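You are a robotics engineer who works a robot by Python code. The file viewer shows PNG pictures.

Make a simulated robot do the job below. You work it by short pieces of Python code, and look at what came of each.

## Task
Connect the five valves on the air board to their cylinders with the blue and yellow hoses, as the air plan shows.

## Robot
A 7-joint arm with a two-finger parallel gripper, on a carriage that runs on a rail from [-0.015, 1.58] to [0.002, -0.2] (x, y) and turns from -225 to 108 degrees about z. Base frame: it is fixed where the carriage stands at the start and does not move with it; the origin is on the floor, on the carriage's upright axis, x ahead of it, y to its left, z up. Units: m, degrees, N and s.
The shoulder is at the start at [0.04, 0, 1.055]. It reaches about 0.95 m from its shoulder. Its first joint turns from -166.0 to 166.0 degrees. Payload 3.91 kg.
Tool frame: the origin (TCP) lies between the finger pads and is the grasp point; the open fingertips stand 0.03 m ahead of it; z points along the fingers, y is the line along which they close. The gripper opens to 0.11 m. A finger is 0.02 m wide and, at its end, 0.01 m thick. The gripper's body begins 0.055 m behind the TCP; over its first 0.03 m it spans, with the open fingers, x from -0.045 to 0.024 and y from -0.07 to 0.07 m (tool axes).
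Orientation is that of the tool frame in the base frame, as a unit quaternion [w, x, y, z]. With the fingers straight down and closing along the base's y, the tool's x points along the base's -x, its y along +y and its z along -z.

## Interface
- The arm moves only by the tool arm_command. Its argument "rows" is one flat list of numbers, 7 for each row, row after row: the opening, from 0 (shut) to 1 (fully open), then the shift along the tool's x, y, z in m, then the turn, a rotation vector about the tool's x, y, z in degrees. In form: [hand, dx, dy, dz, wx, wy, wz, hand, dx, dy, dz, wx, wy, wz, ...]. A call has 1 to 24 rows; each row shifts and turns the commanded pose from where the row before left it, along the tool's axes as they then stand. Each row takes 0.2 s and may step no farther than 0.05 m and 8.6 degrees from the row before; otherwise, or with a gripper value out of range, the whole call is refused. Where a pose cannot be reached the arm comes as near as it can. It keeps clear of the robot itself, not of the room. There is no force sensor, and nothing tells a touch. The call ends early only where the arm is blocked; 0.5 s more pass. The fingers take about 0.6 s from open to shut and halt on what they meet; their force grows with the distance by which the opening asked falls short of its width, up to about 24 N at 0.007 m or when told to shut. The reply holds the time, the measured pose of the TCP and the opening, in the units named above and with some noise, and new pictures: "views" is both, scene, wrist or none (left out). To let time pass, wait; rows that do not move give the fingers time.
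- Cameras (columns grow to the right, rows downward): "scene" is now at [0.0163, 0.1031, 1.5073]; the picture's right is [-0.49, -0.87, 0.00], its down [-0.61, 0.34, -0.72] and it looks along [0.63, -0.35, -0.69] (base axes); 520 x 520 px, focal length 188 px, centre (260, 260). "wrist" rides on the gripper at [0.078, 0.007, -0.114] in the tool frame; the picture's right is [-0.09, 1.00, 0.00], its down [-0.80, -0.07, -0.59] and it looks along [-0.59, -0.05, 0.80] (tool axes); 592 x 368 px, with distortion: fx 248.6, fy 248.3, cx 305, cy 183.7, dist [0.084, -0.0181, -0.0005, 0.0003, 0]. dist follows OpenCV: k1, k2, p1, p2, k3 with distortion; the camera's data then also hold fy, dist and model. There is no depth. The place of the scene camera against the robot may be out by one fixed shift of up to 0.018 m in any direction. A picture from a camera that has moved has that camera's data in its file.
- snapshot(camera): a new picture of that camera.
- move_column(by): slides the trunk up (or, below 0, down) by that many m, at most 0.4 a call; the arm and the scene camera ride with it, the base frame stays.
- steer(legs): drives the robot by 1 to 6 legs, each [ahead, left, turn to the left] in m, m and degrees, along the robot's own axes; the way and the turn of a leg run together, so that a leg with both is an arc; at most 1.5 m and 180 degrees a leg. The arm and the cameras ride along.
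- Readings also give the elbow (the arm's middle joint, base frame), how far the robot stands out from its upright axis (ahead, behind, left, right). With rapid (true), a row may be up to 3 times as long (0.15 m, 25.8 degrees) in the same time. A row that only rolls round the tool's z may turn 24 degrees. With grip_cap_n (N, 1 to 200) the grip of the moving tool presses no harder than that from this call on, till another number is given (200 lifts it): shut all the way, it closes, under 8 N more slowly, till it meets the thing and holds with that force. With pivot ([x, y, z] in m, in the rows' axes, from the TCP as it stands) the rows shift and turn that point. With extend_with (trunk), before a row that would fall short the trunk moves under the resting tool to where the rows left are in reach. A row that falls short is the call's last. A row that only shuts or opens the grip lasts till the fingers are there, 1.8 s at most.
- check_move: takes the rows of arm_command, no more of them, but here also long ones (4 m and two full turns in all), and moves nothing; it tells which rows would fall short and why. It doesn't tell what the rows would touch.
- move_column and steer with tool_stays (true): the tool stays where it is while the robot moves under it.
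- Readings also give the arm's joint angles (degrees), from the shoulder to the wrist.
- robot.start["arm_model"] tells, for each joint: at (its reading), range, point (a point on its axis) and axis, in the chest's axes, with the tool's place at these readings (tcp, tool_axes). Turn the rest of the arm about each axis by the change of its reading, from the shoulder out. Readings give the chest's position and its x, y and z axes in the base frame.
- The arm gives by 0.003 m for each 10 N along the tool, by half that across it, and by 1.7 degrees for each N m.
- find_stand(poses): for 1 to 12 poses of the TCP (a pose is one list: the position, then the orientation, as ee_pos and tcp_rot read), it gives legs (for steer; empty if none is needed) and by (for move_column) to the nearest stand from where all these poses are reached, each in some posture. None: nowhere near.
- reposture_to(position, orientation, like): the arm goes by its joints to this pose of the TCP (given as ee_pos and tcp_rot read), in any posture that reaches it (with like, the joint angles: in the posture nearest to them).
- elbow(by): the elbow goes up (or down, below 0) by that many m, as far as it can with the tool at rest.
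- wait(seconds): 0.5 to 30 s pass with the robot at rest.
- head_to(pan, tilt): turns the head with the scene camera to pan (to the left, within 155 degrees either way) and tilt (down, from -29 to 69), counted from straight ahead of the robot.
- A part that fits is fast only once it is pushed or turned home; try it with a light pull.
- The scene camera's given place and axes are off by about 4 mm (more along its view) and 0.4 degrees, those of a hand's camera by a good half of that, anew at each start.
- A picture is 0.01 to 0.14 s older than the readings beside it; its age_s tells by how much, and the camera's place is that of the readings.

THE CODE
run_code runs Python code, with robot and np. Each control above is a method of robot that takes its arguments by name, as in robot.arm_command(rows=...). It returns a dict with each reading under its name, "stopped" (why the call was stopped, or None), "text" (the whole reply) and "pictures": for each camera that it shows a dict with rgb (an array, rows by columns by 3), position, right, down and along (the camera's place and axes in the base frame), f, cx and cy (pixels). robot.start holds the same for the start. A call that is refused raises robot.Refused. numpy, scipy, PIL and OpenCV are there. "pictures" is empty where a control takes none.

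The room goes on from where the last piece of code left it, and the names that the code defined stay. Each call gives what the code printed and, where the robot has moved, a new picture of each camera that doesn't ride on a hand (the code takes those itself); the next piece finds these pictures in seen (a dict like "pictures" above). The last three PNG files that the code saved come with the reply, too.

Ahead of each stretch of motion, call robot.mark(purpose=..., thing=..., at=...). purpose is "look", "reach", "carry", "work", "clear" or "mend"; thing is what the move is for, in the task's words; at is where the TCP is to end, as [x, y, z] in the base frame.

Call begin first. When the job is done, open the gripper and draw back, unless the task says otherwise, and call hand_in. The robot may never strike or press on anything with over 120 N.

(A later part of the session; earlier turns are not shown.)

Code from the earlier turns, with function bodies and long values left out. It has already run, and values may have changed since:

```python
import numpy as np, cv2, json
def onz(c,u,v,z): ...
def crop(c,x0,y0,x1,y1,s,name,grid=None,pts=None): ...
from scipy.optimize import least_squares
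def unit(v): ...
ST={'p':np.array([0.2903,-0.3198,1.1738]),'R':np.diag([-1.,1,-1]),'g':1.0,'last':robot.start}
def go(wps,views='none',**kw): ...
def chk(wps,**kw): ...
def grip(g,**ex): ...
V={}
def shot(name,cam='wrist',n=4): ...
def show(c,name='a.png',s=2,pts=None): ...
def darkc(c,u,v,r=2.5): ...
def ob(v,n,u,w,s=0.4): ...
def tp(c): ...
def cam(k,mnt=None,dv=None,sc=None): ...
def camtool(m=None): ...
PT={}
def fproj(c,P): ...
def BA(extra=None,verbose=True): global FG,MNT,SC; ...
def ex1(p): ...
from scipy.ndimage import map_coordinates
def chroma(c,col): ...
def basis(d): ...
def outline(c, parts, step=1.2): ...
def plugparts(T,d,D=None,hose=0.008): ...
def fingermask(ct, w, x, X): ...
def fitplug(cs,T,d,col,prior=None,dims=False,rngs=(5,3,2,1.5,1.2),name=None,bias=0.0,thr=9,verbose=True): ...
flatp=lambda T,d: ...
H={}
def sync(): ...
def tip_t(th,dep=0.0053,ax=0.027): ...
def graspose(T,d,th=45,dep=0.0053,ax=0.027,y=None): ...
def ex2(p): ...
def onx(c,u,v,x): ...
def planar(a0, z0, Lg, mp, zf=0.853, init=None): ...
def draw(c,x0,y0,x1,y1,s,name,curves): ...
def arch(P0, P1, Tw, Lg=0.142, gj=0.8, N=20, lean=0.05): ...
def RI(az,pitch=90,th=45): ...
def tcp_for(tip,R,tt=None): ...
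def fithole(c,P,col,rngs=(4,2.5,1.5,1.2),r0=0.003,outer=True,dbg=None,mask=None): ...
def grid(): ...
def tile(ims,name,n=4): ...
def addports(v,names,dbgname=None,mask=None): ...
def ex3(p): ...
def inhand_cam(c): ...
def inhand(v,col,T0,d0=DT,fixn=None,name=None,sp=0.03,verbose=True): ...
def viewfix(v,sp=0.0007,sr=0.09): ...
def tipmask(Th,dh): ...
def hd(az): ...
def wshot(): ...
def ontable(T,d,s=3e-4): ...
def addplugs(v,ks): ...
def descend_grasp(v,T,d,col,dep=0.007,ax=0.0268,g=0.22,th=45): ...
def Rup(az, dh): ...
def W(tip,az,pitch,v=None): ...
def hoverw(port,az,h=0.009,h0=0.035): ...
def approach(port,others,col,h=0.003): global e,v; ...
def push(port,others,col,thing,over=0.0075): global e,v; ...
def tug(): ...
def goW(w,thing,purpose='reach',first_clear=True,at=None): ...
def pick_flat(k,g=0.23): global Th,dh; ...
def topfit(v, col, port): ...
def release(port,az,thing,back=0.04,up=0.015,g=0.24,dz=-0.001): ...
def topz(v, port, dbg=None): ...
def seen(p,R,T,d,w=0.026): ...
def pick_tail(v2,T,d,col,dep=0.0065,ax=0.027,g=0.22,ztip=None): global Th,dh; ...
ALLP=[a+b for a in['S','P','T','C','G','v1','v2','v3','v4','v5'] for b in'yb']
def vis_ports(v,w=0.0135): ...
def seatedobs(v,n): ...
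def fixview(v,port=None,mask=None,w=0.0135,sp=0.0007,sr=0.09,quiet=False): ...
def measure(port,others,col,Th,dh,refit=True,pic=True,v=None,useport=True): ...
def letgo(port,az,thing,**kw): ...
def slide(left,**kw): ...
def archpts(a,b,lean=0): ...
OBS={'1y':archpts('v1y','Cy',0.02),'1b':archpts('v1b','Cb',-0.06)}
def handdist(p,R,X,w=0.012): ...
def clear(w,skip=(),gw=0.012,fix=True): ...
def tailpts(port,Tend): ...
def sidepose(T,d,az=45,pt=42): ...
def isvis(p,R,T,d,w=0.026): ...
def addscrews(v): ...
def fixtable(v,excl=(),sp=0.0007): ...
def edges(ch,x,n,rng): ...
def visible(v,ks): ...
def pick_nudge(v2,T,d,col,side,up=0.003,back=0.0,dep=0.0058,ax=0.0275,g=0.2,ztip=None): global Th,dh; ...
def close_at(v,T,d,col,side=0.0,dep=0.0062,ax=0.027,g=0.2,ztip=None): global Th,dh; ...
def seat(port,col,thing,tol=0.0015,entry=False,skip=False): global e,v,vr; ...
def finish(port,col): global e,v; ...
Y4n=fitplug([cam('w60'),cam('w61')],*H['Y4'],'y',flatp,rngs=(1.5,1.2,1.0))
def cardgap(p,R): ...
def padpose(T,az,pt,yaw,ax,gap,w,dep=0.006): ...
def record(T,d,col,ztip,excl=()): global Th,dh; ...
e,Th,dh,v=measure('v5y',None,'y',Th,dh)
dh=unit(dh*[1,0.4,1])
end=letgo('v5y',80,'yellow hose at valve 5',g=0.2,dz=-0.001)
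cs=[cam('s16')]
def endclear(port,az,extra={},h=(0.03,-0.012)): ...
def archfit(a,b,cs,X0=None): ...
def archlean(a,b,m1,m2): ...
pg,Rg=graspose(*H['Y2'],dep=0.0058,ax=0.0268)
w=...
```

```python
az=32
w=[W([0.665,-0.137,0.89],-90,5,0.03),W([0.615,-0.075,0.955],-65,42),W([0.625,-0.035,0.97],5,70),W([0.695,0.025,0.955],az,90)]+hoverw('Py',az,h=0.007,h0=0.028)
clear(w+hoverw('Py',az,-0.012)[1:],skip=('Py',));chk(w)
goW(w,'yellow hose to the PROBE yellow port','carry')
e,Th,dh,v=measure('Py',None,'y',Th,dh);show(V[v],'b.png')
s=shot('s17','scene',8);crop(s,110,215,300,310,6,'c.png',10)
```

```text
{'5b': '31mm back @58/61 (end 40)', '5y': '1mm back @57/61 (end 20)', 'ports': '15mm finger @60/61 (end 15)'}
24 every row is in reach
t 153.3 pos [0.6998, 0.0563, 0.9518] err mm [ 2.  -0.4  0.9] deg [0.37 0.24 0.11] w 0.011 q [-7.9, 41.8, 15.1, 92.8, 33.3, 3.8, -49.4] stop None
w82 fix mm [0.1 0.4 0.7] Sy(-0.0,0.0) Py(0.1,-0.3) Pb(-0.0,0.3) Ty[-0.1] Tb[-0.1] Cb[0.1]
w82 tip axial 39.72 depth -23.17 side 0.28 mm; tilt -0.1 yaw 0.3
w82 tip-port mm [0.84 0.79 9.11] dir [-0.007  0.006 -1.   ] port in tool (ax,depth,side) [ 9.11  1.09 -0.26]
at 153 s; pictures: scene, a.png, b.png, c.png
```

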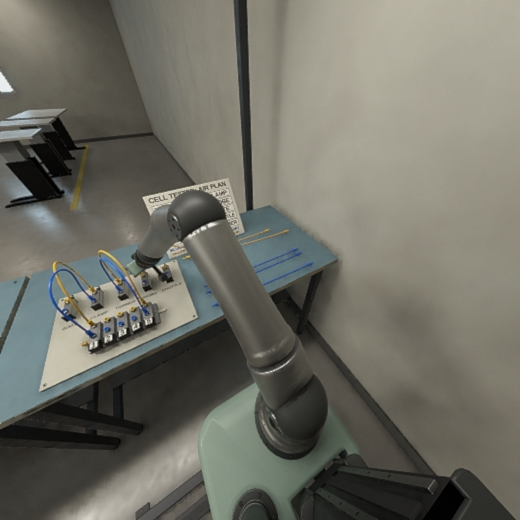

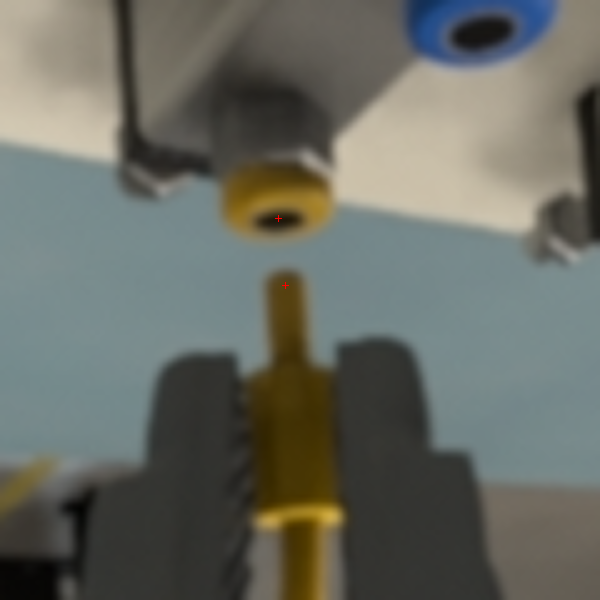

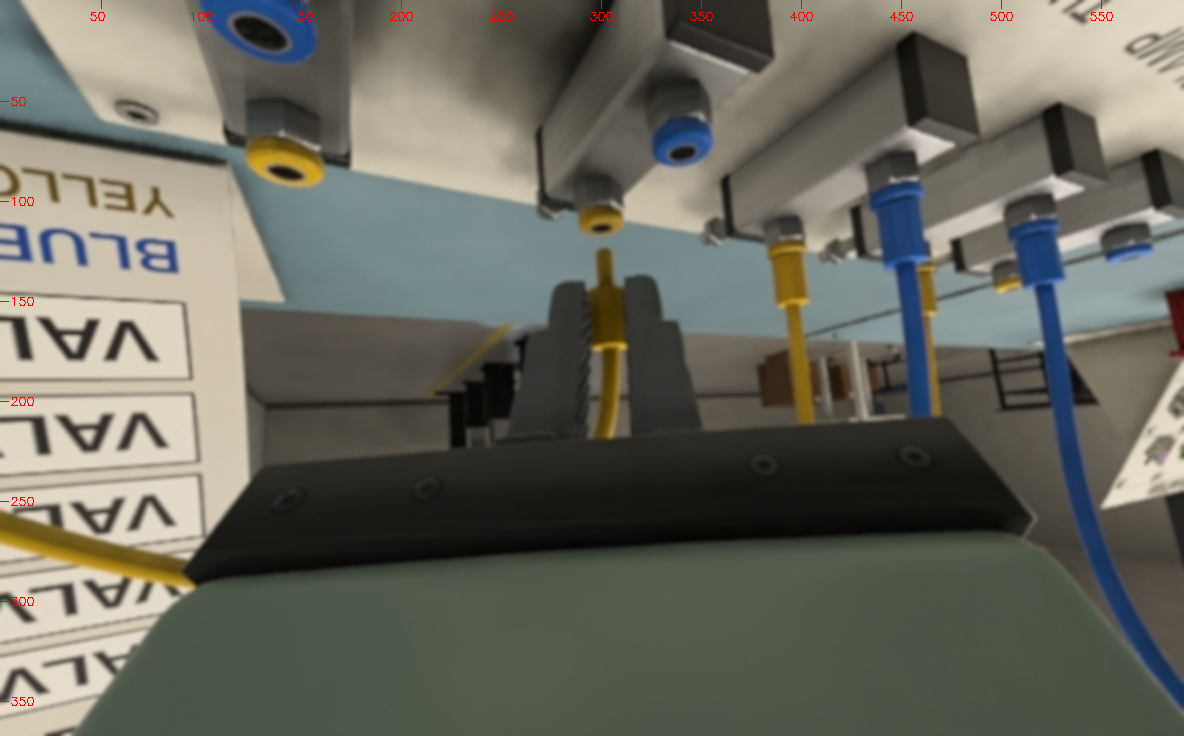

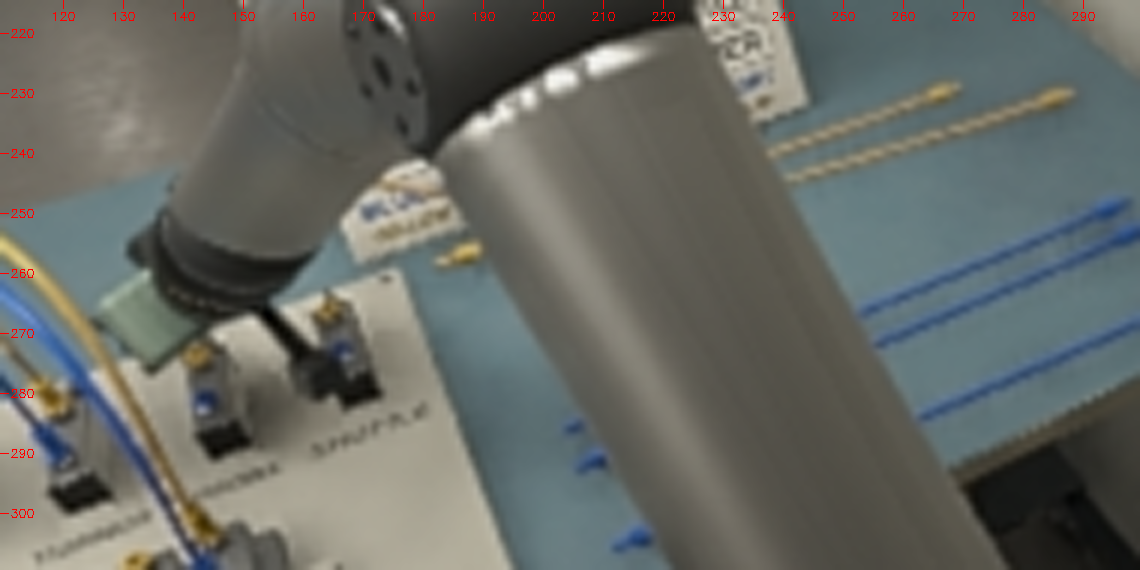

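```python
seat('Py','y','yellow hose into the PROBE yellow port')
end=letgo('Py',32,'yellow hose at PROBE')
T=np.array([0.70,-0.325,0.8535]);d=unit(hd(-100)-[0,0,0.27]);OBS['tail']=tailpts('Py',T+[0.03,0,0])
ps,Rs_=sidepose(T,d);ps=ps+[0,0.0,0.015]
w=[(end,None,0.24,0.03),([0.64,-0.04,0.985],RI(38,75),0.24),(ps,Rs_,0.24)]
clear(w,gw=0.026,skip=('Py',));chk(w)
```

```text
t 154.1 pos [0.6975, 0.0571, 0.947] err mm [0.6 1.2 2.2] deg [0.37 0.24 0.11] w 0.011 q [-7.2, 42.2, 15.9, 93.1, 33.1, 3.0, -49.7] stop None
w83 fix mm [ 0.5 -0.3  0.5] Sy(-0.0,-0.4) Sb(-0.0,0.3) Pb(0.0,0.0) Py(0.1,-0.1) Ty[-0.1] Tb[-0.1] Cb[0.0]
w83 tip-port mm [-0.34  0.09  4.36] dir [-0.007  0.007 -1.   ] port in tool (ax,depth,side) [ 4.35 -0.26 -0.27]
t 155.5 pos [0.6978, 0.0562, 0.9305] err mm [0.6 0.4 9.9] deg [ 0.62 -0.6   0.11] w 0.011 q [-4.6, 44.5, 19.7, 93.8, 31.8, -0.7, -50.8] stop None
w84 fix mm [0.1 0.4 0.6] Sy(-0.1,-0.4) Sb(0.0,0.2) Pb(0.1,0.1) Ty[-0.1] Tb[-0.1] Cb[0.1]
w84 tip-port mm [ -0.04  -0.   -11.49] dir [ 0.009  0.011 -1.   ] port in tool (ax,depth,side) [-11.49  -0.16  -0.03]
depth by reading 12.1, top 20.2
t 156.1 pos [0.6982, 0.0564, 0.9308] err mm [1.  0.6 1.1] deg [ 0.45 -0.01  0.11] w 0.011 q [-5.8, 44.0, 18.0, 93.4, 32.2, 0.8, -50.1] stop None
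w85 fix mm [-0.   0.6  0.7] Sy(-0.0,-0.3) Sb(0.0,0.2) Pb(0.1,0.1) Ty[-0.1] Tb[-0.1] Cb[0.1]
w85 tip-port mm [ -0.08  -0.   -11.58] dir [-0.002  0.007 -1.   ] port in tool (ax,depth,side) [-11.58  -0.06  -0.01]
after pull: moved -0.1 mm, top 20.3
t 156.8 pos [0.6967, 0.0568, 0.9292] err mm [-0.5  1.   0.5] deg [0.26 0.09 0.15] w 0.026 q [-6.0, 44.0, 17.9, 93.6, 32.2, 0.6, -50.1] stop None
w86 fix mm [-0.2  0.   0.3] Sy(-0.2,-0.3) Sb(0.1,0.1) Pb(0.0,0.2) Ty[-0.0] Tb[0.0] Cb[0.1]
top after release 20.4
{'5b': '37mm back @1/29 (end 265)', '5y': '2mm back @1/29 (end 244)', 'tail': '8mm body @0/29 (end 91)', 'ports': '7mm tip @0/29 (end 207)'}
10 every row is in reach
at 157 s; pictures: scene, b.png, a.png, c.png
```

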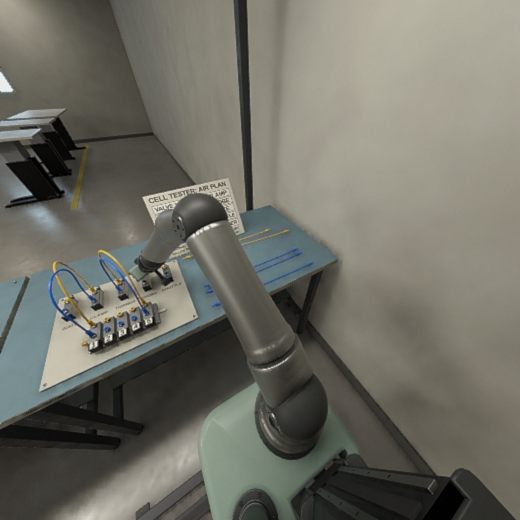

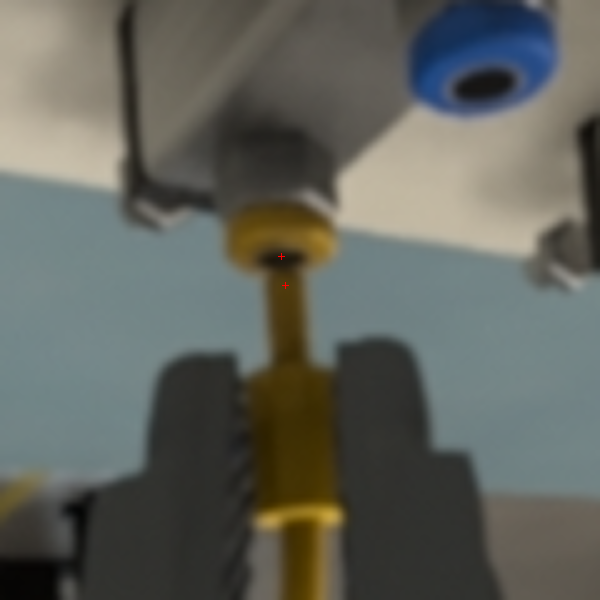

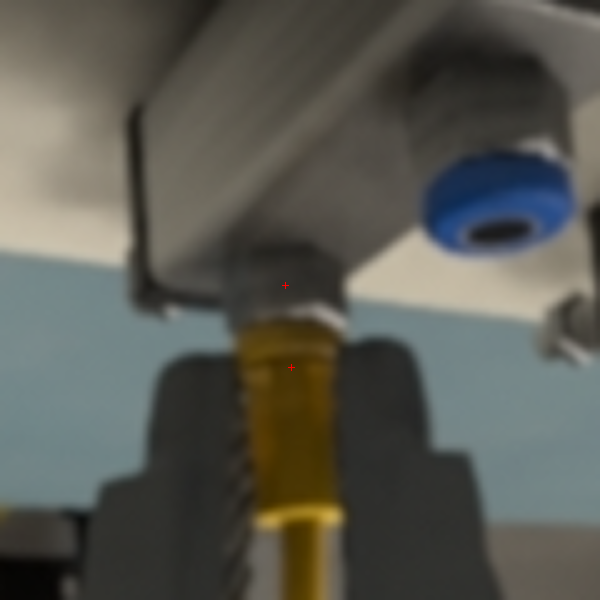

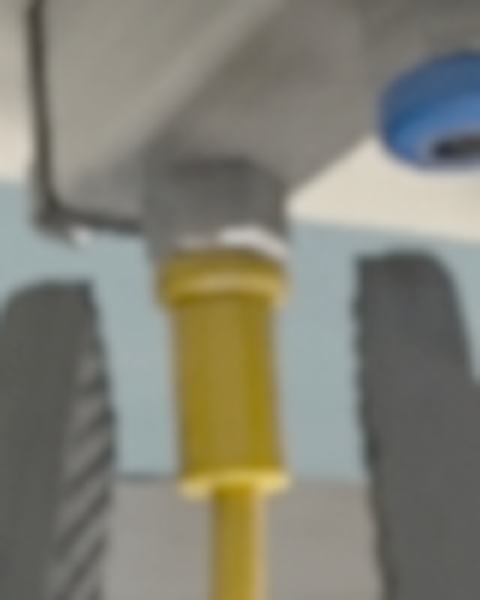

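```python
end=ST['p']-hd(32)*0.03+[0,0,0.015];w[0]=(end,None,0.24,0.03)
go(w[:1],ease=False);goW(w[1:],'yellow hose, free end',at=T+[0,0.03,0.03])
v1=wshot();show(V[v1],'a.png');s=shot('s18','scene',8);crop(s,110,215,300,310,6,'c.png',10)
```

```text
t 157.7 pos [0.6729, 0.0401, 0.9445] err mm [1.2 0.2 0.8] deg [ 0.3  -0.05  0.17] w 0.026 q [-1.7, 40.0, 21.8, 99.8, 31.3, -1.0, -50.4] stop None
t 159.9 pos [0.6411, -0.2664, 0.9788] err mm [ 1.1 -1.4 -1.7] deg [0.07 0.13 0.02] w 0.026 q [-0.2, 40.8, -9.2, 77.7, 4.1, 64.0, -54.1] stop None
at 160 s; pictures: scene, a.png, c.png
```

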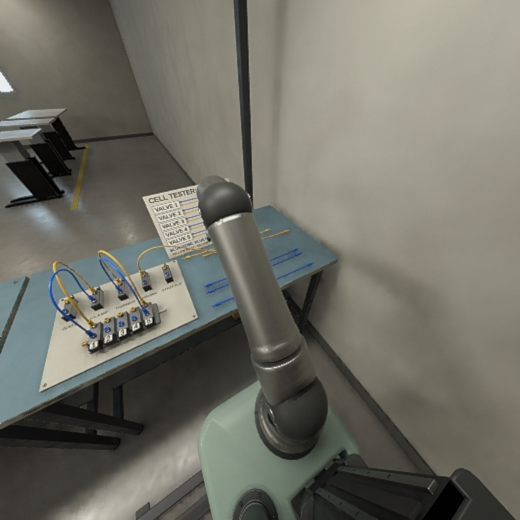

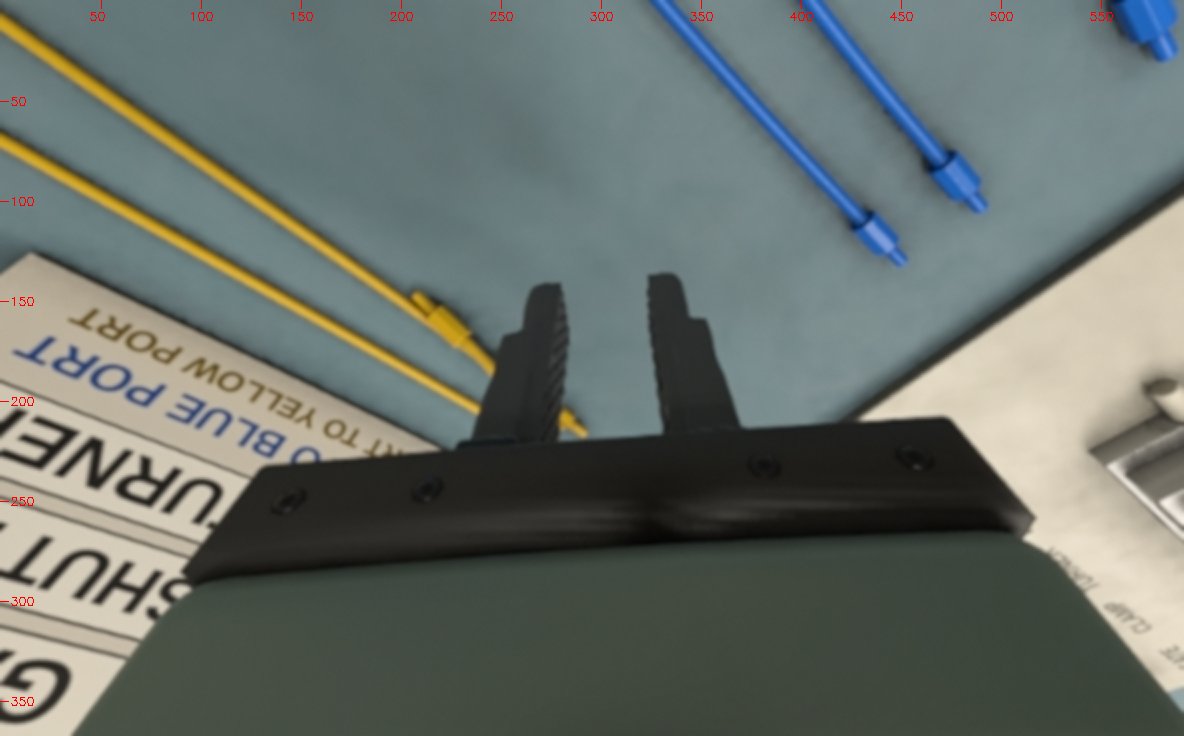

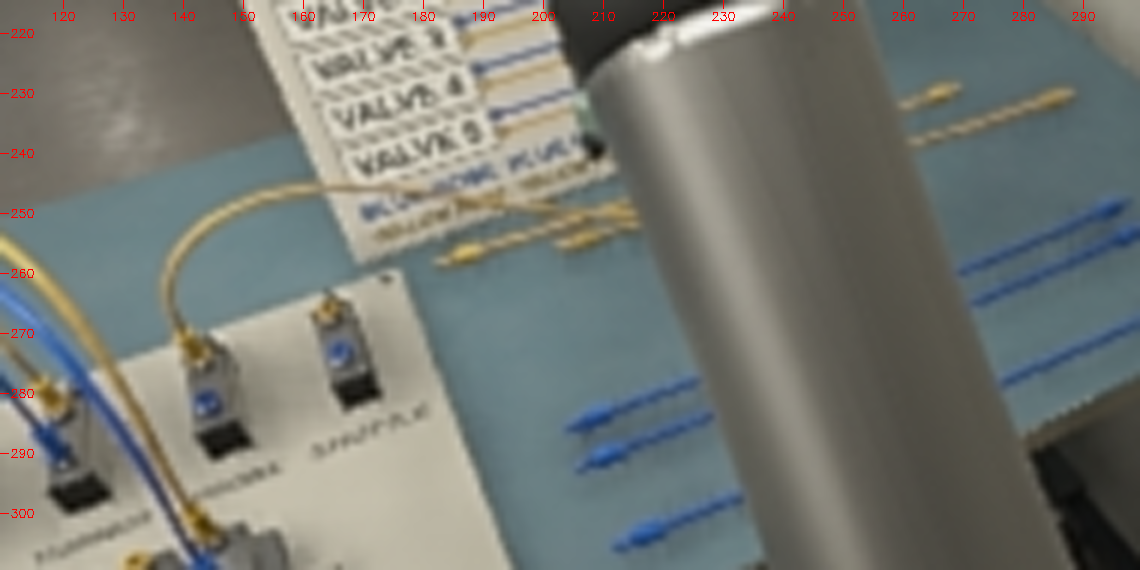

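```python
fixtable(v1,('Y4','Y5'))
T=onz(cam(v1),207,146.7,0.8535);print(T)
T,d=fitplug([cam(v1)],T,d,'y',lambda T,d:ontable(T,d)+[(np.degrees(np.arctan2(d[1],d[0]))+100)/1,(d[2]+.27)/.05],rngs=(1.5,1.2),name='c.png')
pg,Rg=graspose(T,d);print(cardgap(pg,Rg));r=go([(pg+[0,0,0.035],Rg,0.21)])
v2=wshot();fixtable(v2,('Y4',));show(V[v2],'a.png')
T2=onz(cam(v2),*fproj(cam(v2),T)[0],0.8535)
T,d=fitplug([cam(v1),cam(v2)],T,d,'y',ontable,rngs=(3,2,1.5,1.2),name='b.png')
```

```text
['B3', 'B4'] 2
view fix mm [ 0.24  0.08 -0.03] deg [ 0.   -0.01 -0.01] res px [-0.07 -0.01  0.07  0.04]
[ 0.7354 -0.3195  0.8535]
T [ 0.7353 -0.3193  0.8532] d [-0.1511 -0.9714 -0.1831] az -98.8 pitch 10.6 n [54] rms 0.40 
0.026
t 161.9 pos [0.739, -0.2829, 0.9175] err mm [-1.9  0.6 -0.5] deg [0.33 0.31 0.07] w 0.0229 q [-7.4, 67.5, -14.5, 42.2, -20.6, 78.2, -75.0] stop None
[] 0
T [ 0.7355 -0.3182  0.8533] d [-0.0507 -0.9433 -0.328 ] az -93.1 pitch 19.1 n [55, 75] rms 0.37
at 162 s; pictures: scene, c.png, a.png, b.png
```

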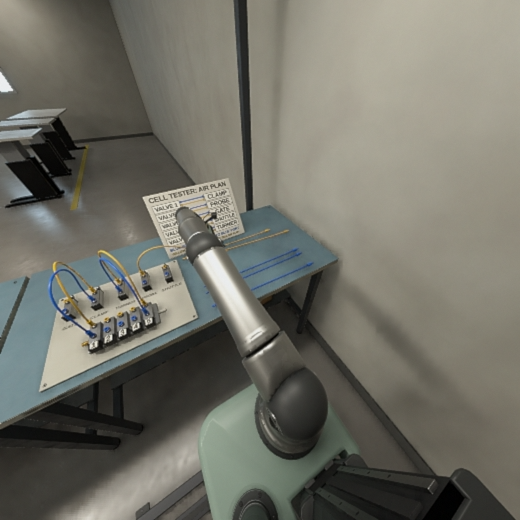

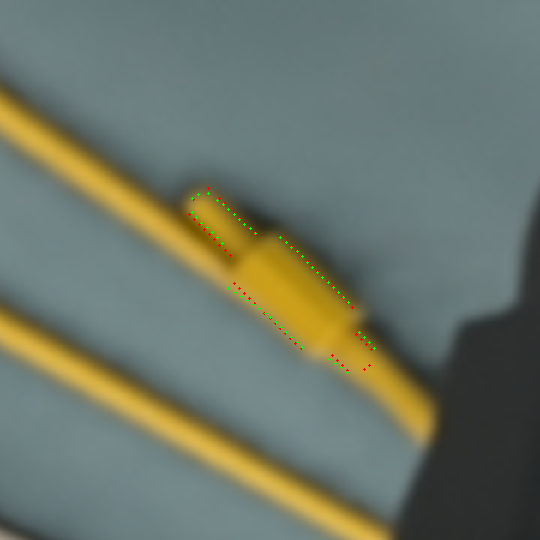

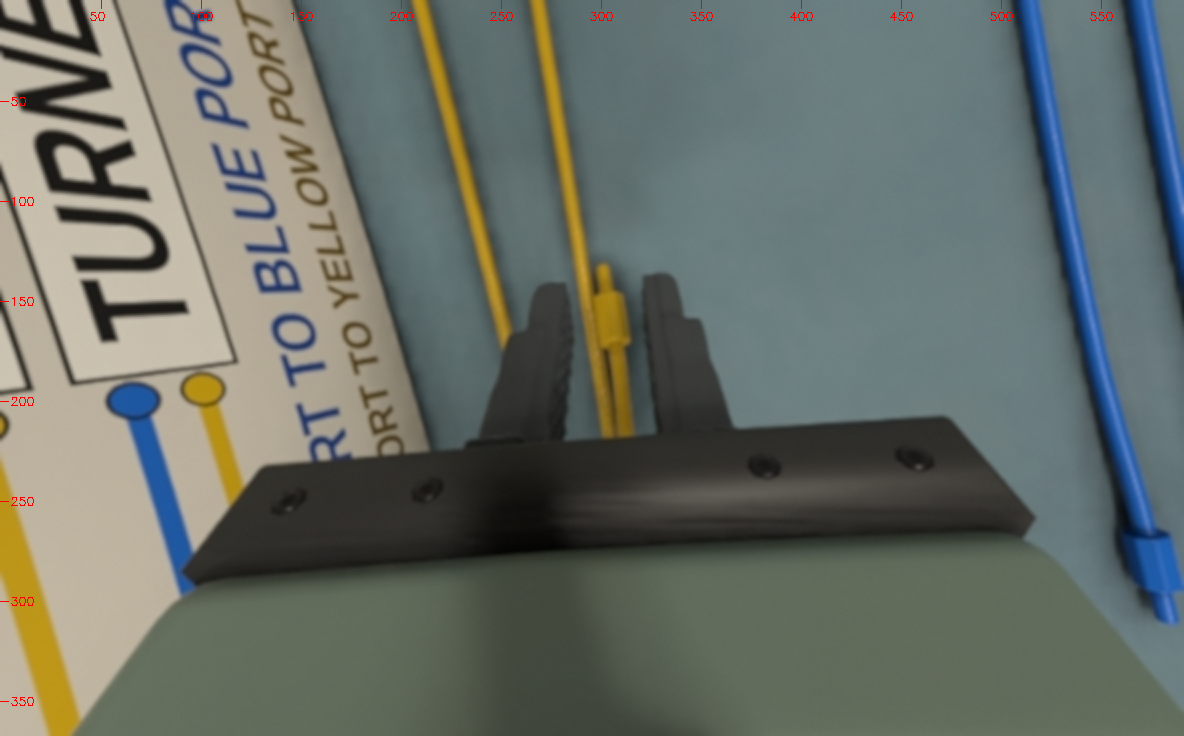

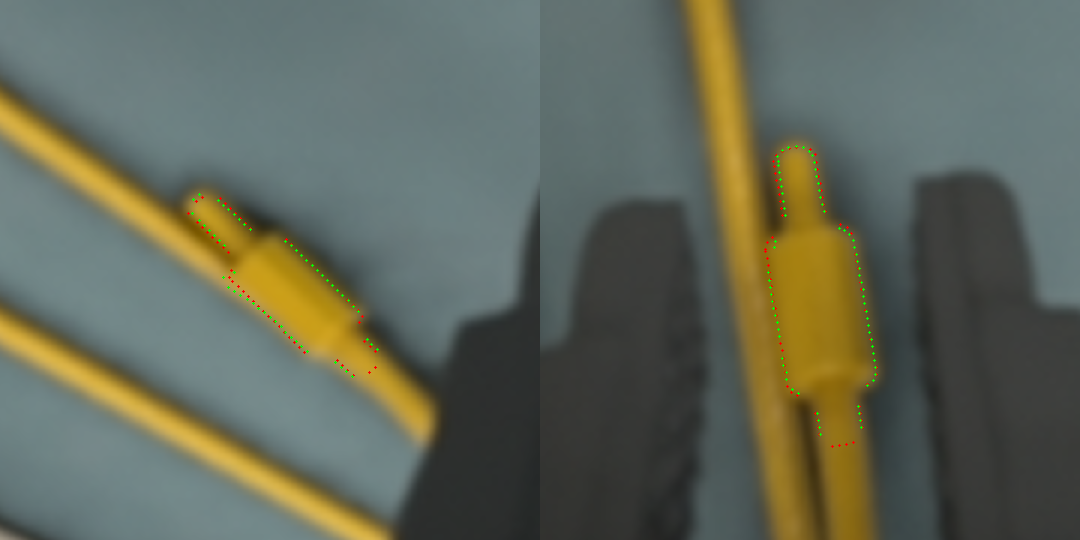

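```python
pg,Rg=graspose(T,d,45,0.0052,0.0272);pg=pg+Rg[:,1]*0.002;p,R=cam(v2)['tool'];off=(ST['p']-p)*0.5
r=go([(pg+off+[0,0,0.016],Rg,0.19,0.03),(pg+off+[0,0,0.004],Rg,0.19,0.012)]);v3=wshot();cc=cam(v3)
T,d=fitplug([cc],T,d,'y',lambda T_,d_:[(T_[2]-0.8533)/2e-5,(d_[2]-d[2])/0.003],rngs=(3,2,1.5,1.2),name='c.png')
def settle(v,T,d,dep,ax,side=0.0,g=None):
    pg,Rg=graspose(T,d,45,dep,ax);pg=pg+Rg[:,1]*side;p,R=cam(v)['tool'];r=go([(ST['p']+pg-p,None,g,0.006)]);print('grasp err mm',np.round((np.array(r['ee_pos'])-pg)*1e3,1));grip(0.0)
settle(v3,T,d,0.0054,0.0272,0.0015)
record(T,d,'y',0.8533,('Y4',))
```

```text
t 163.1 pos [0.7334, -0.2867, 0.8927] err mm [-2.7  0.1  0.1] deg [ 0.28 -0.   -0.16] w 0.021 q [-4.5, 63.6, -10.2, 51.5, -17.9, 67.6, -79.9] stop None
T [ 0.7333 -0.3206  0.8533] d [-0.0891 -0.9409 -0.3268] az -95.4 pitch 19.1 n [75] rms 0.38 
t 163.9 pos [0.7356, -0.2885, 0.888] err mm [-1.1  1.3 -0.7] deg [ 0.26 -0.02 -0.25] w 0.021 q [-4.2, 63.9, -10.2, 51.5, -18.0, 67.2, -80.0] stop None
grasp err mm [ 0.8  0.5 -0.1]
t 164.4 pos [0.7357, -0.2885, 0.8881] err mm [-1.   1.3 -0.6] deg [ 0.12 -0.05  0.35] w 0.0109 q [-4.2, 63.8, -10.1, 51.8, -18.1, 66.8, -80.3] stop None
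[] 0
T [ 0.7342 -0.3214  0.8533] d [-0.0525 -0.9443 -0.3247] az -93.2 pitch 18.9 n [98] rms 0.48 
in hand: axial 41.8 depth -21.9 side 0.2 tilt 0.4 yaw 0.4
at 164 s; pictures: scene, c.png, b.png, a.png
```

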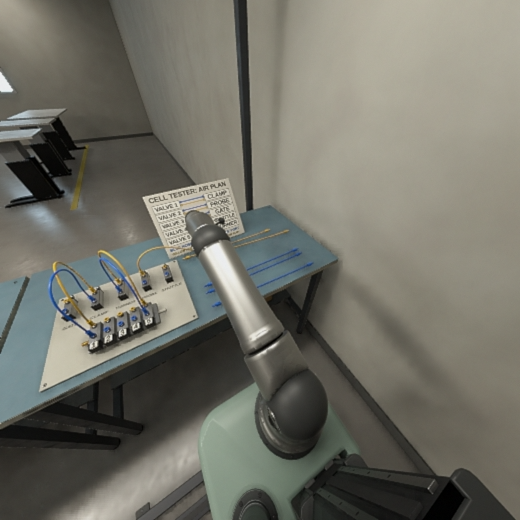

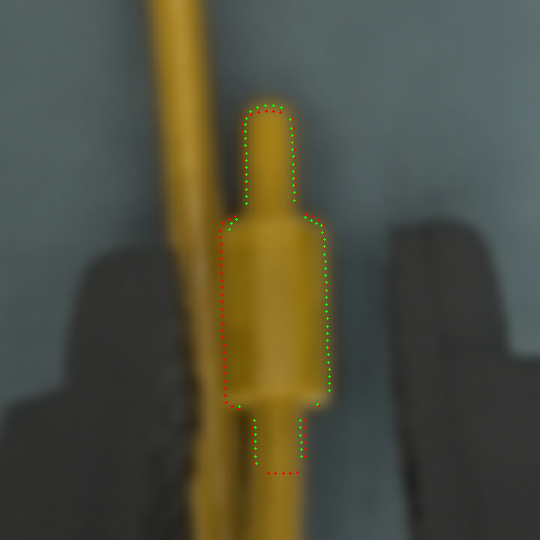

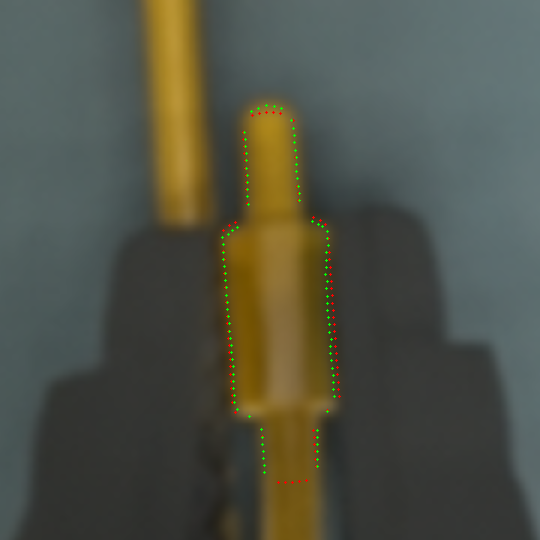

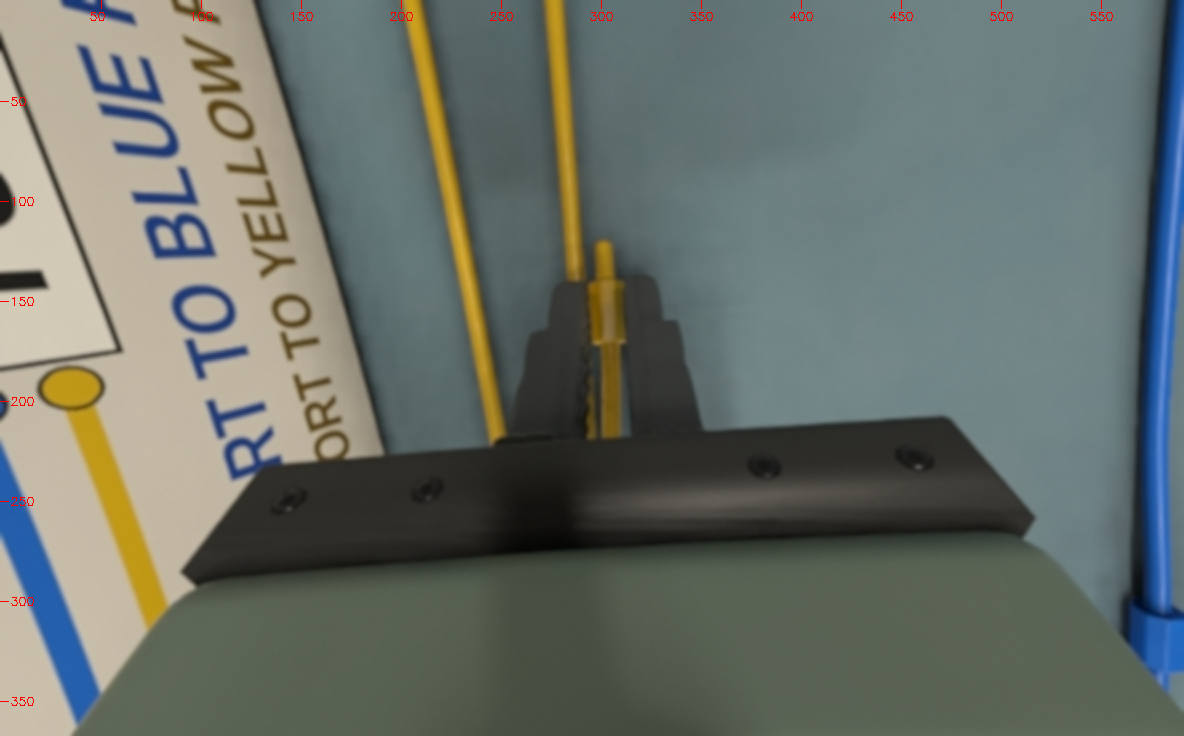

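```python
del OBS['tail']
for az in(8,14):
    w=[W([0.728,-0.305,0.90],87,24,0.03),W([0.67,-0.14,1.02],65,40),W([0.60,0.01,1.125],38,52),W([0.535,0.135,1.125],18,62),W([0.505,0.18,1.02],az,88),W([0.52,0.19,0.955],az,90,0.03)]+hoverw('v2y',az,h=0.007,h0=0.024)
    clear(w+hoverw('v2y',az,-0.012)[1:],skip=('v2y',))
chk(w)
```

```text
{'1y': '13mm finger @62/65 (end 16)', '1b': '-5mm body @63/65 (end -5)', '5b': '43mm tip @40/65 (end 45)', 'ports': '15mm tip @64/65 (end 15)'}
{'1y': '16mm finger @62/65 (end 18)', '1b': '-2mm body @63/65 (end -1)', '5b': '37mm body @64/65 (end 37)', 'ports': '15mm tip @64/65 (end 15)'}
22 every row is in reach
at 164 s; pictures: scene
```

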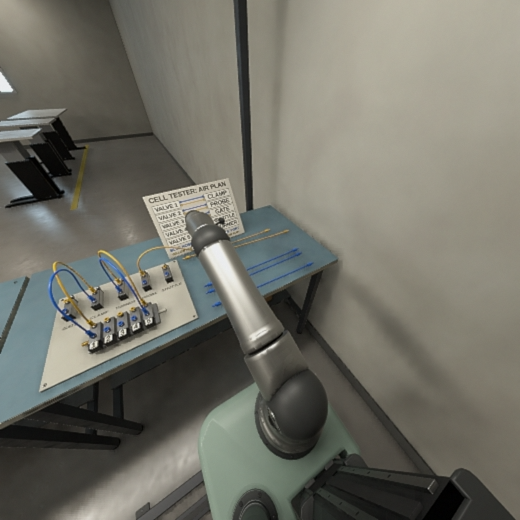

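```python
az=17
w=[W([0.728,-0.305,0.90],87,24,0.03),W([0.67,-0.14,1.02],65,40),W([0.60,0.01,1.125],38,52),W([0.535,0.135,1.125],20,62),W([0.505,0.178,1.02],az,88),W([0.52,0.187,0.955],az,90,0.03)]+hoverw('v2y',az,h=0.007,h0=0.024)
clear(w+hoverw('v2y',az,-0.012)[1:],skip=('v2y',))
goW(w,'yellow hose to valve 2 yellow port','carry')
e,Th,dh,v=measure('v2y',None,'y',Th,dh);show(V[v],'b.png')
s=shot('s19','scene',8);crop(s,20,220,200,370,6,'c.png',10)
```

```text
{'1y': '17mm finger @62/65 (end 20)', '1b': '-0mm body @63/65 (end 0)', '5b': '33mm body @64/65 (end 33)', 'ports': '14mm tip @64/65 (end 14)'}
t 169.4 pos [0.5245, 0.1897, 0.962] err mm [-0.4  0.8  1.7] deg [0.19 0.28 0.4 ] w 0.011 q [-76.4, 37.8, -40.2, 109.5, -36.5, -0.1, 70.1] stop None
w91 fix mm [0.3 0.3 0.6] Pb(-0.2,0.0) v2y(-0.2,-0.4) v2b(-0.1,0.1) v3y(0.0,-1.5) v3b(-0.1,0.3) v4y(-0.0,-0.9) v4b(0.2,0.7) v1y[0.8] v1b[0.4] v5y[-0.1]
w91 tip axial 40.98 depth -21.87 side 0.56 mm; tilt 0.4 yaw 0.1
w91 tip-port mm [-0.66  1.24 10.  ] dir [-0.002 -0.002 -1.   ] port in tool (ax,depth,side) [10.01 -0.21 -1.34]
at 169 s; pictures: scene, a.png, b.png, c.png
```

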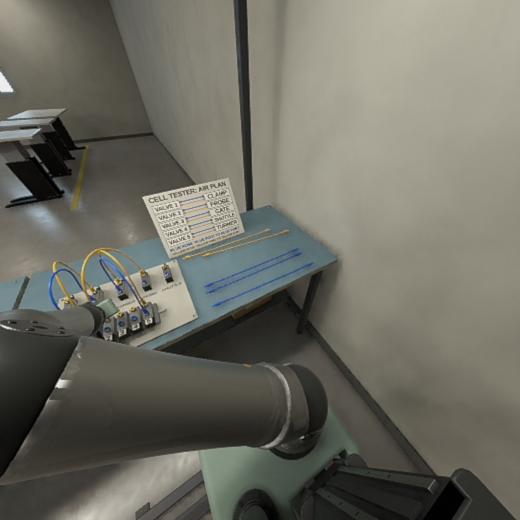

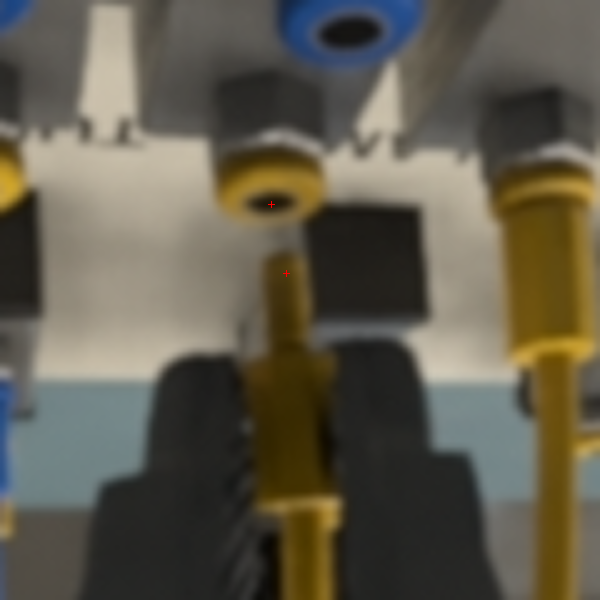

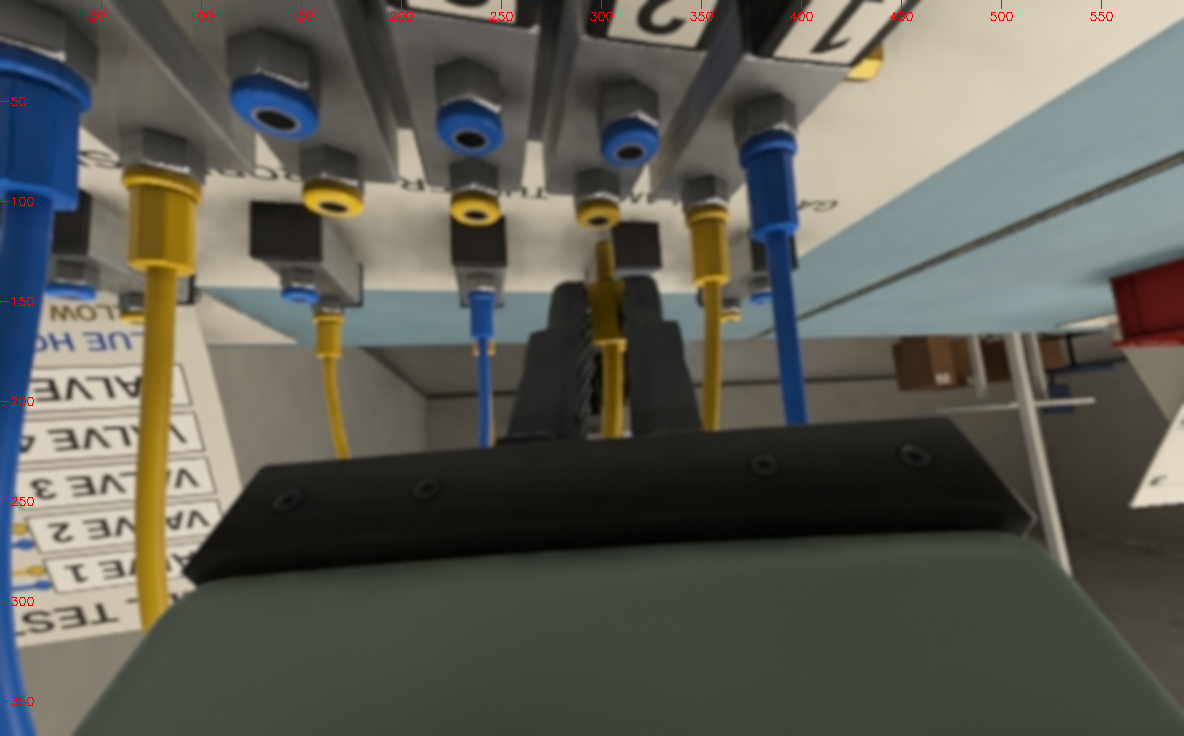

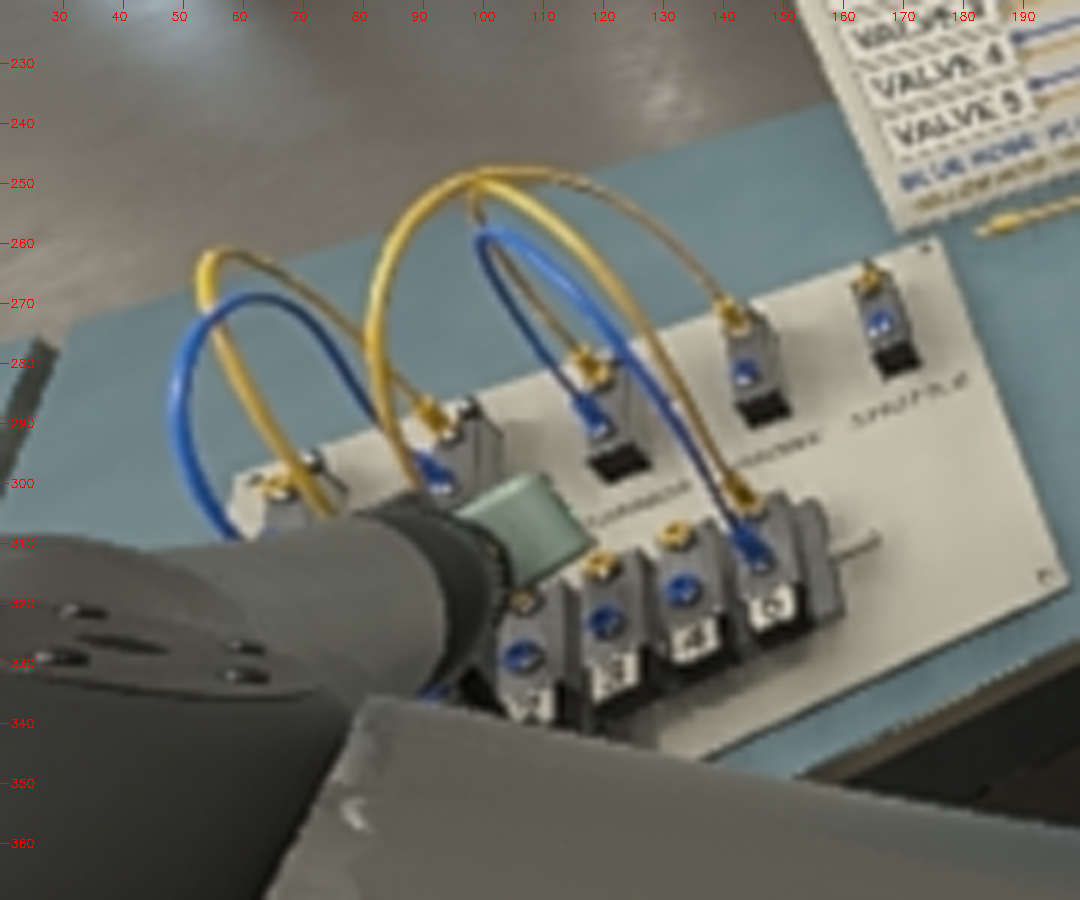

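```python
seat('v2y','y','yellow hose into valve 2 yellow port')
end=letgo('v2y',17,'yellow hose at valve 2',g=0.21,back=0.06,up=0.018)
OBS['2y']=archpts('v2y','Py')
pg,Rg=graspose(*H['B4'],dep=0.0058,ax=0.0268)
w=[(end,None,0.21,0.03),([0.42,0.12,1.0],RI(10,80),0.24),([0.44,-0.03,1.0],RI(-10,58),0.24),([0.54,-0.14,0.965],RI(-65,20),0.24),(pg+[0,0,0.028],Rg,0.24)]
clear(w,gw=0.023,skip=('v2y','2y'));chk(w)
```

```text
t 170.2 pos [0.5262, 0.1885, 0.9553] err mm [0.7 0.9 2. ] deg [0.12 0.32 0.23] w 0.011 q [-76.5, 38.8, -40.8, 109.6, -36.1, -1.1, 70.2] stop None
w92 fix mm [ 0.1 -0.3  0.2] Pb(-0.1,0.2) v2b(0.1,0.1) v3y(0.1,-1.5) v3b(-0.1,0.1) v4y(0.0,-1.1) v4b(0.1,0.5) v2y(-0.4,-0.1) v1b[0.6] v5y[-0.1]
w92 tip-port mm [ 0.85 -0.35  3.52] dir [-0.003 -0.003 -1.   ] port in tool (ax,depth,side) [3.51 0.72 0.6 ]
t 171.6 pos [0.5244, 0.1885, 0.9403] err mm [-0.5  0.6 10.3] deg [ 0.93 -0.6   0.15] w 0.011 q [-79.4, 42.5, -44.5, 110.5, -33.3, -5.1, 71.1] stop None
w93 fix mm [-0.4  0.3  0.5] Pb(-0.4,0.1) v3y(0.1,-1.9) v3b(-0.4,0.1) v4y(0.6,-0.1) v4b(0.1,0.4) v1b[0.4] v5y[-0.2]
w93 tip-port mm [ -0.51   0.39 -11.16] dir [ 0.012  0.012 -1.   ] port in tool (ax,depth,side) [-11.15  -0.63  -0.47]
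depth by reading 11.5, top 20.8
t 172.2 pos [0.5244, 0.1885, 0.9405] err mm [-0.5  0.6  1.4] deg [ 0.41 -0.01 -0.04] w 0.011 q [-78.4, 41.5, -43.1, 110.3, -34.0, -3.8, 70.8] stop None
w94 fix mm [-0.   0.   0.3] Pb(-0.1,-0.0) v3y(0.3,-1.8) v3b(-0.4,0.2) v4y(-0.1,-1.4) v4b(0.1,0.6) v1b[0.4] v5y[0.0]
w94 tip-port mm [ -1.08   0.04 -11.25] dir [ 0.002  0.003 -1.   ] port in tool (ax,depth,side) [-11.24  -1.13  -0.35]
after pull: moved -0.1 mm, top 20.6
t 173.0 pos [0.5253, 0.1873, 0.9394] err mm [ 0.4 -0.6  1.3] deg [0.12 0.32 0.23] w 0.023 q [-77.8, 41.3, -42.4, 110.2, -34.3, -3.2, 70.5] stop None
w95 fix mm [-0.  -0.4  1. ] Pb(-0.3,0.1) v3y(0.3,-1.6) v3b(-0.4,0.2) v4y(-0.2,-1.4) v4b(0.3,0.6) v1b[0.4] v5y[-0.0]
top after release 20.3
{'1y': '24mm tip @0/56 (end 386)', '1b': '15mm body @0/56 (end 387)', '5b': '35mm body @0/56 (end 228)', 'ports': '8mm tip @0/56 (end 151)'}
21 every row is in reach
at 173 s; pictures: scene, b.png, a.png, c.png
```

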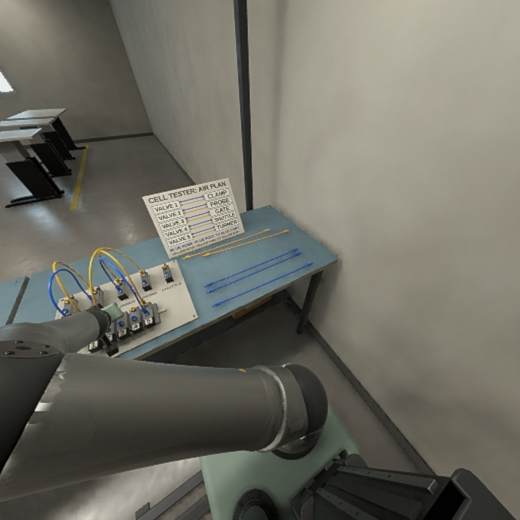

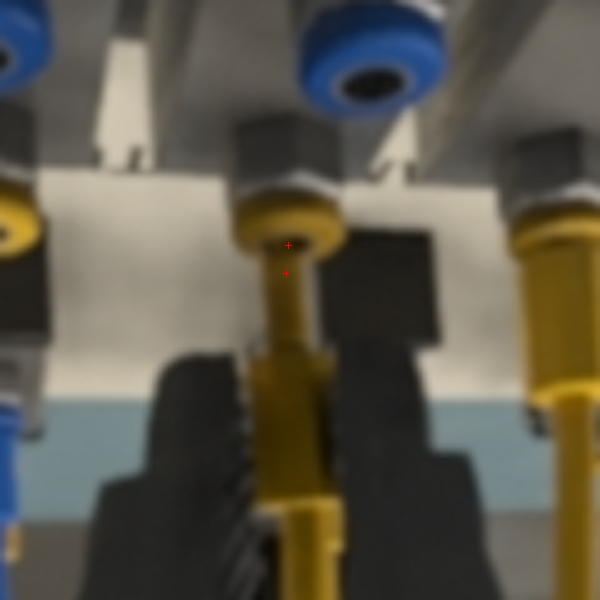

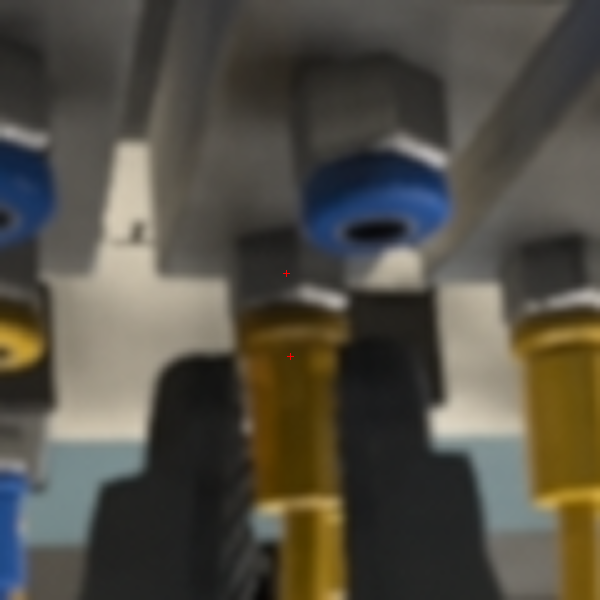

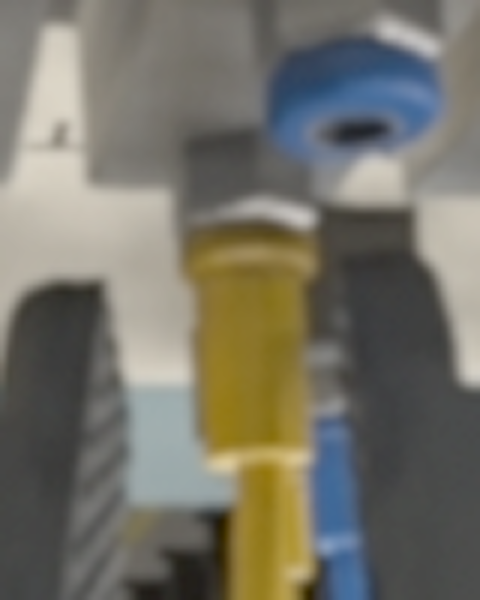

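```python
go(w[:1],ease=False);goW(w[1:],'blue hose, first end',at=pg)
pick_flat('B4')
s=shot('s20','scene',8);cs=[cam('s20')]
OBS['2y']=archfit('v2y','Py',cs);OBS['5b']=archfit('v5b','Tb',cs)
draw(cam('s20'),30,230,170,370,7,'c.png',list(OBS.values()))
for az in(38,44,50):
    w=[W([0.563,-0.137,0.89],-90,5,0.03),W([0.575,-0.11,0.95],-60,42),W([0.60,-0.065,0.97],10,70),W([0.665,0.01,0.955],az,90)]+hoverw('Pb',az,h=0.007,h0=0.028)
    clear(w+hoverw('Pb',az,-0.012)[1:],skip=('Pb',))
chk(w)
```

```text
t 174.0 pos [0.4659, 0.1712, 0.9605] err mm [-1.6  0.9  3.4] deg [0.12 0.32 0.23] w 0.023 q [-91.1, 37.0, -51.9, 119.8, -31.0, -3.9, 69.8] stop None
t 178.2 pos [0.5633, -0.1802, 0.9072] err mm [0.6 0.9 0.4] deg [ 0.26  0.3  -0.25] w 0.0262 q [-4.0, 45.1, -24.1, 99.2, 63.7, 74.5, 35.1] stop None
T [ 0.5626 -0.1401  0.8567] d [-0.0022  1.      0.    ] az 90.1 pitch -0.0 n [83] rms 0.26 
t 179.0 pos [0.5638, -0.181, 0.8797] err mm [ 1.2 -0.1  0.8] deg [0.08 0.39 0.21] w 0.0262 q [-3.0, 48.2, -22.9, 98.5, 64.7, 73.2, 32.7] stop None
grasp err mm [1.1 0.  0.9]
t 179.5 pos [0.5637, -0.181, 0.8795] err mm [ 1.1 -0.1  0.6] deg [0.08 0.39 0.21] w 0.0111 q [-3.0, 48.2, -22.9, 98.6, 64.7, 73.2, 32.7] stop None
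T [ 0.5626 -0.1402  0.8567] d [0.0049 1.     0.0001] az 89.7 pitch -0.0 n [104] rms 0.46 
in hand: axial 41.8 depth -22.2 side 0.1 tilt -0.1 yaw 0.6 ['B1']
v2y Py [ 25. -67.  16. -14.   1.  -0.   1.] 50.1
v5b Tb [-19.  -4.  -3.   9.   1.   0.   1.] 37.5
{'5b': '12mm back @60/63 (end 27)', '5y': '-15mm back @60/63 (end -6)', '2y': '30mm tip @62/63 (end 30)', 'ports': '30mm tip @62/63 (end 30)'}
{'5b': '19mm back @61/64 (end 30)', '5y': '-10mm back @61/64 (end -3)', '2y': '28mm tip @63/64 (end 28)', 'ports': '29mm tip @63/64 (end 29)'}
{'5b': '27mm back @63/66 (end 36)', '5y': '-4mm back @63/66 (end 3)', '2y': '27mm tip @65/66 (end 27)', 'ports': '28mm tip @65/66 (end 28)'}
13 every row is in reach
at 180 s; pictures: scene, b.png, a.png, c.png
```

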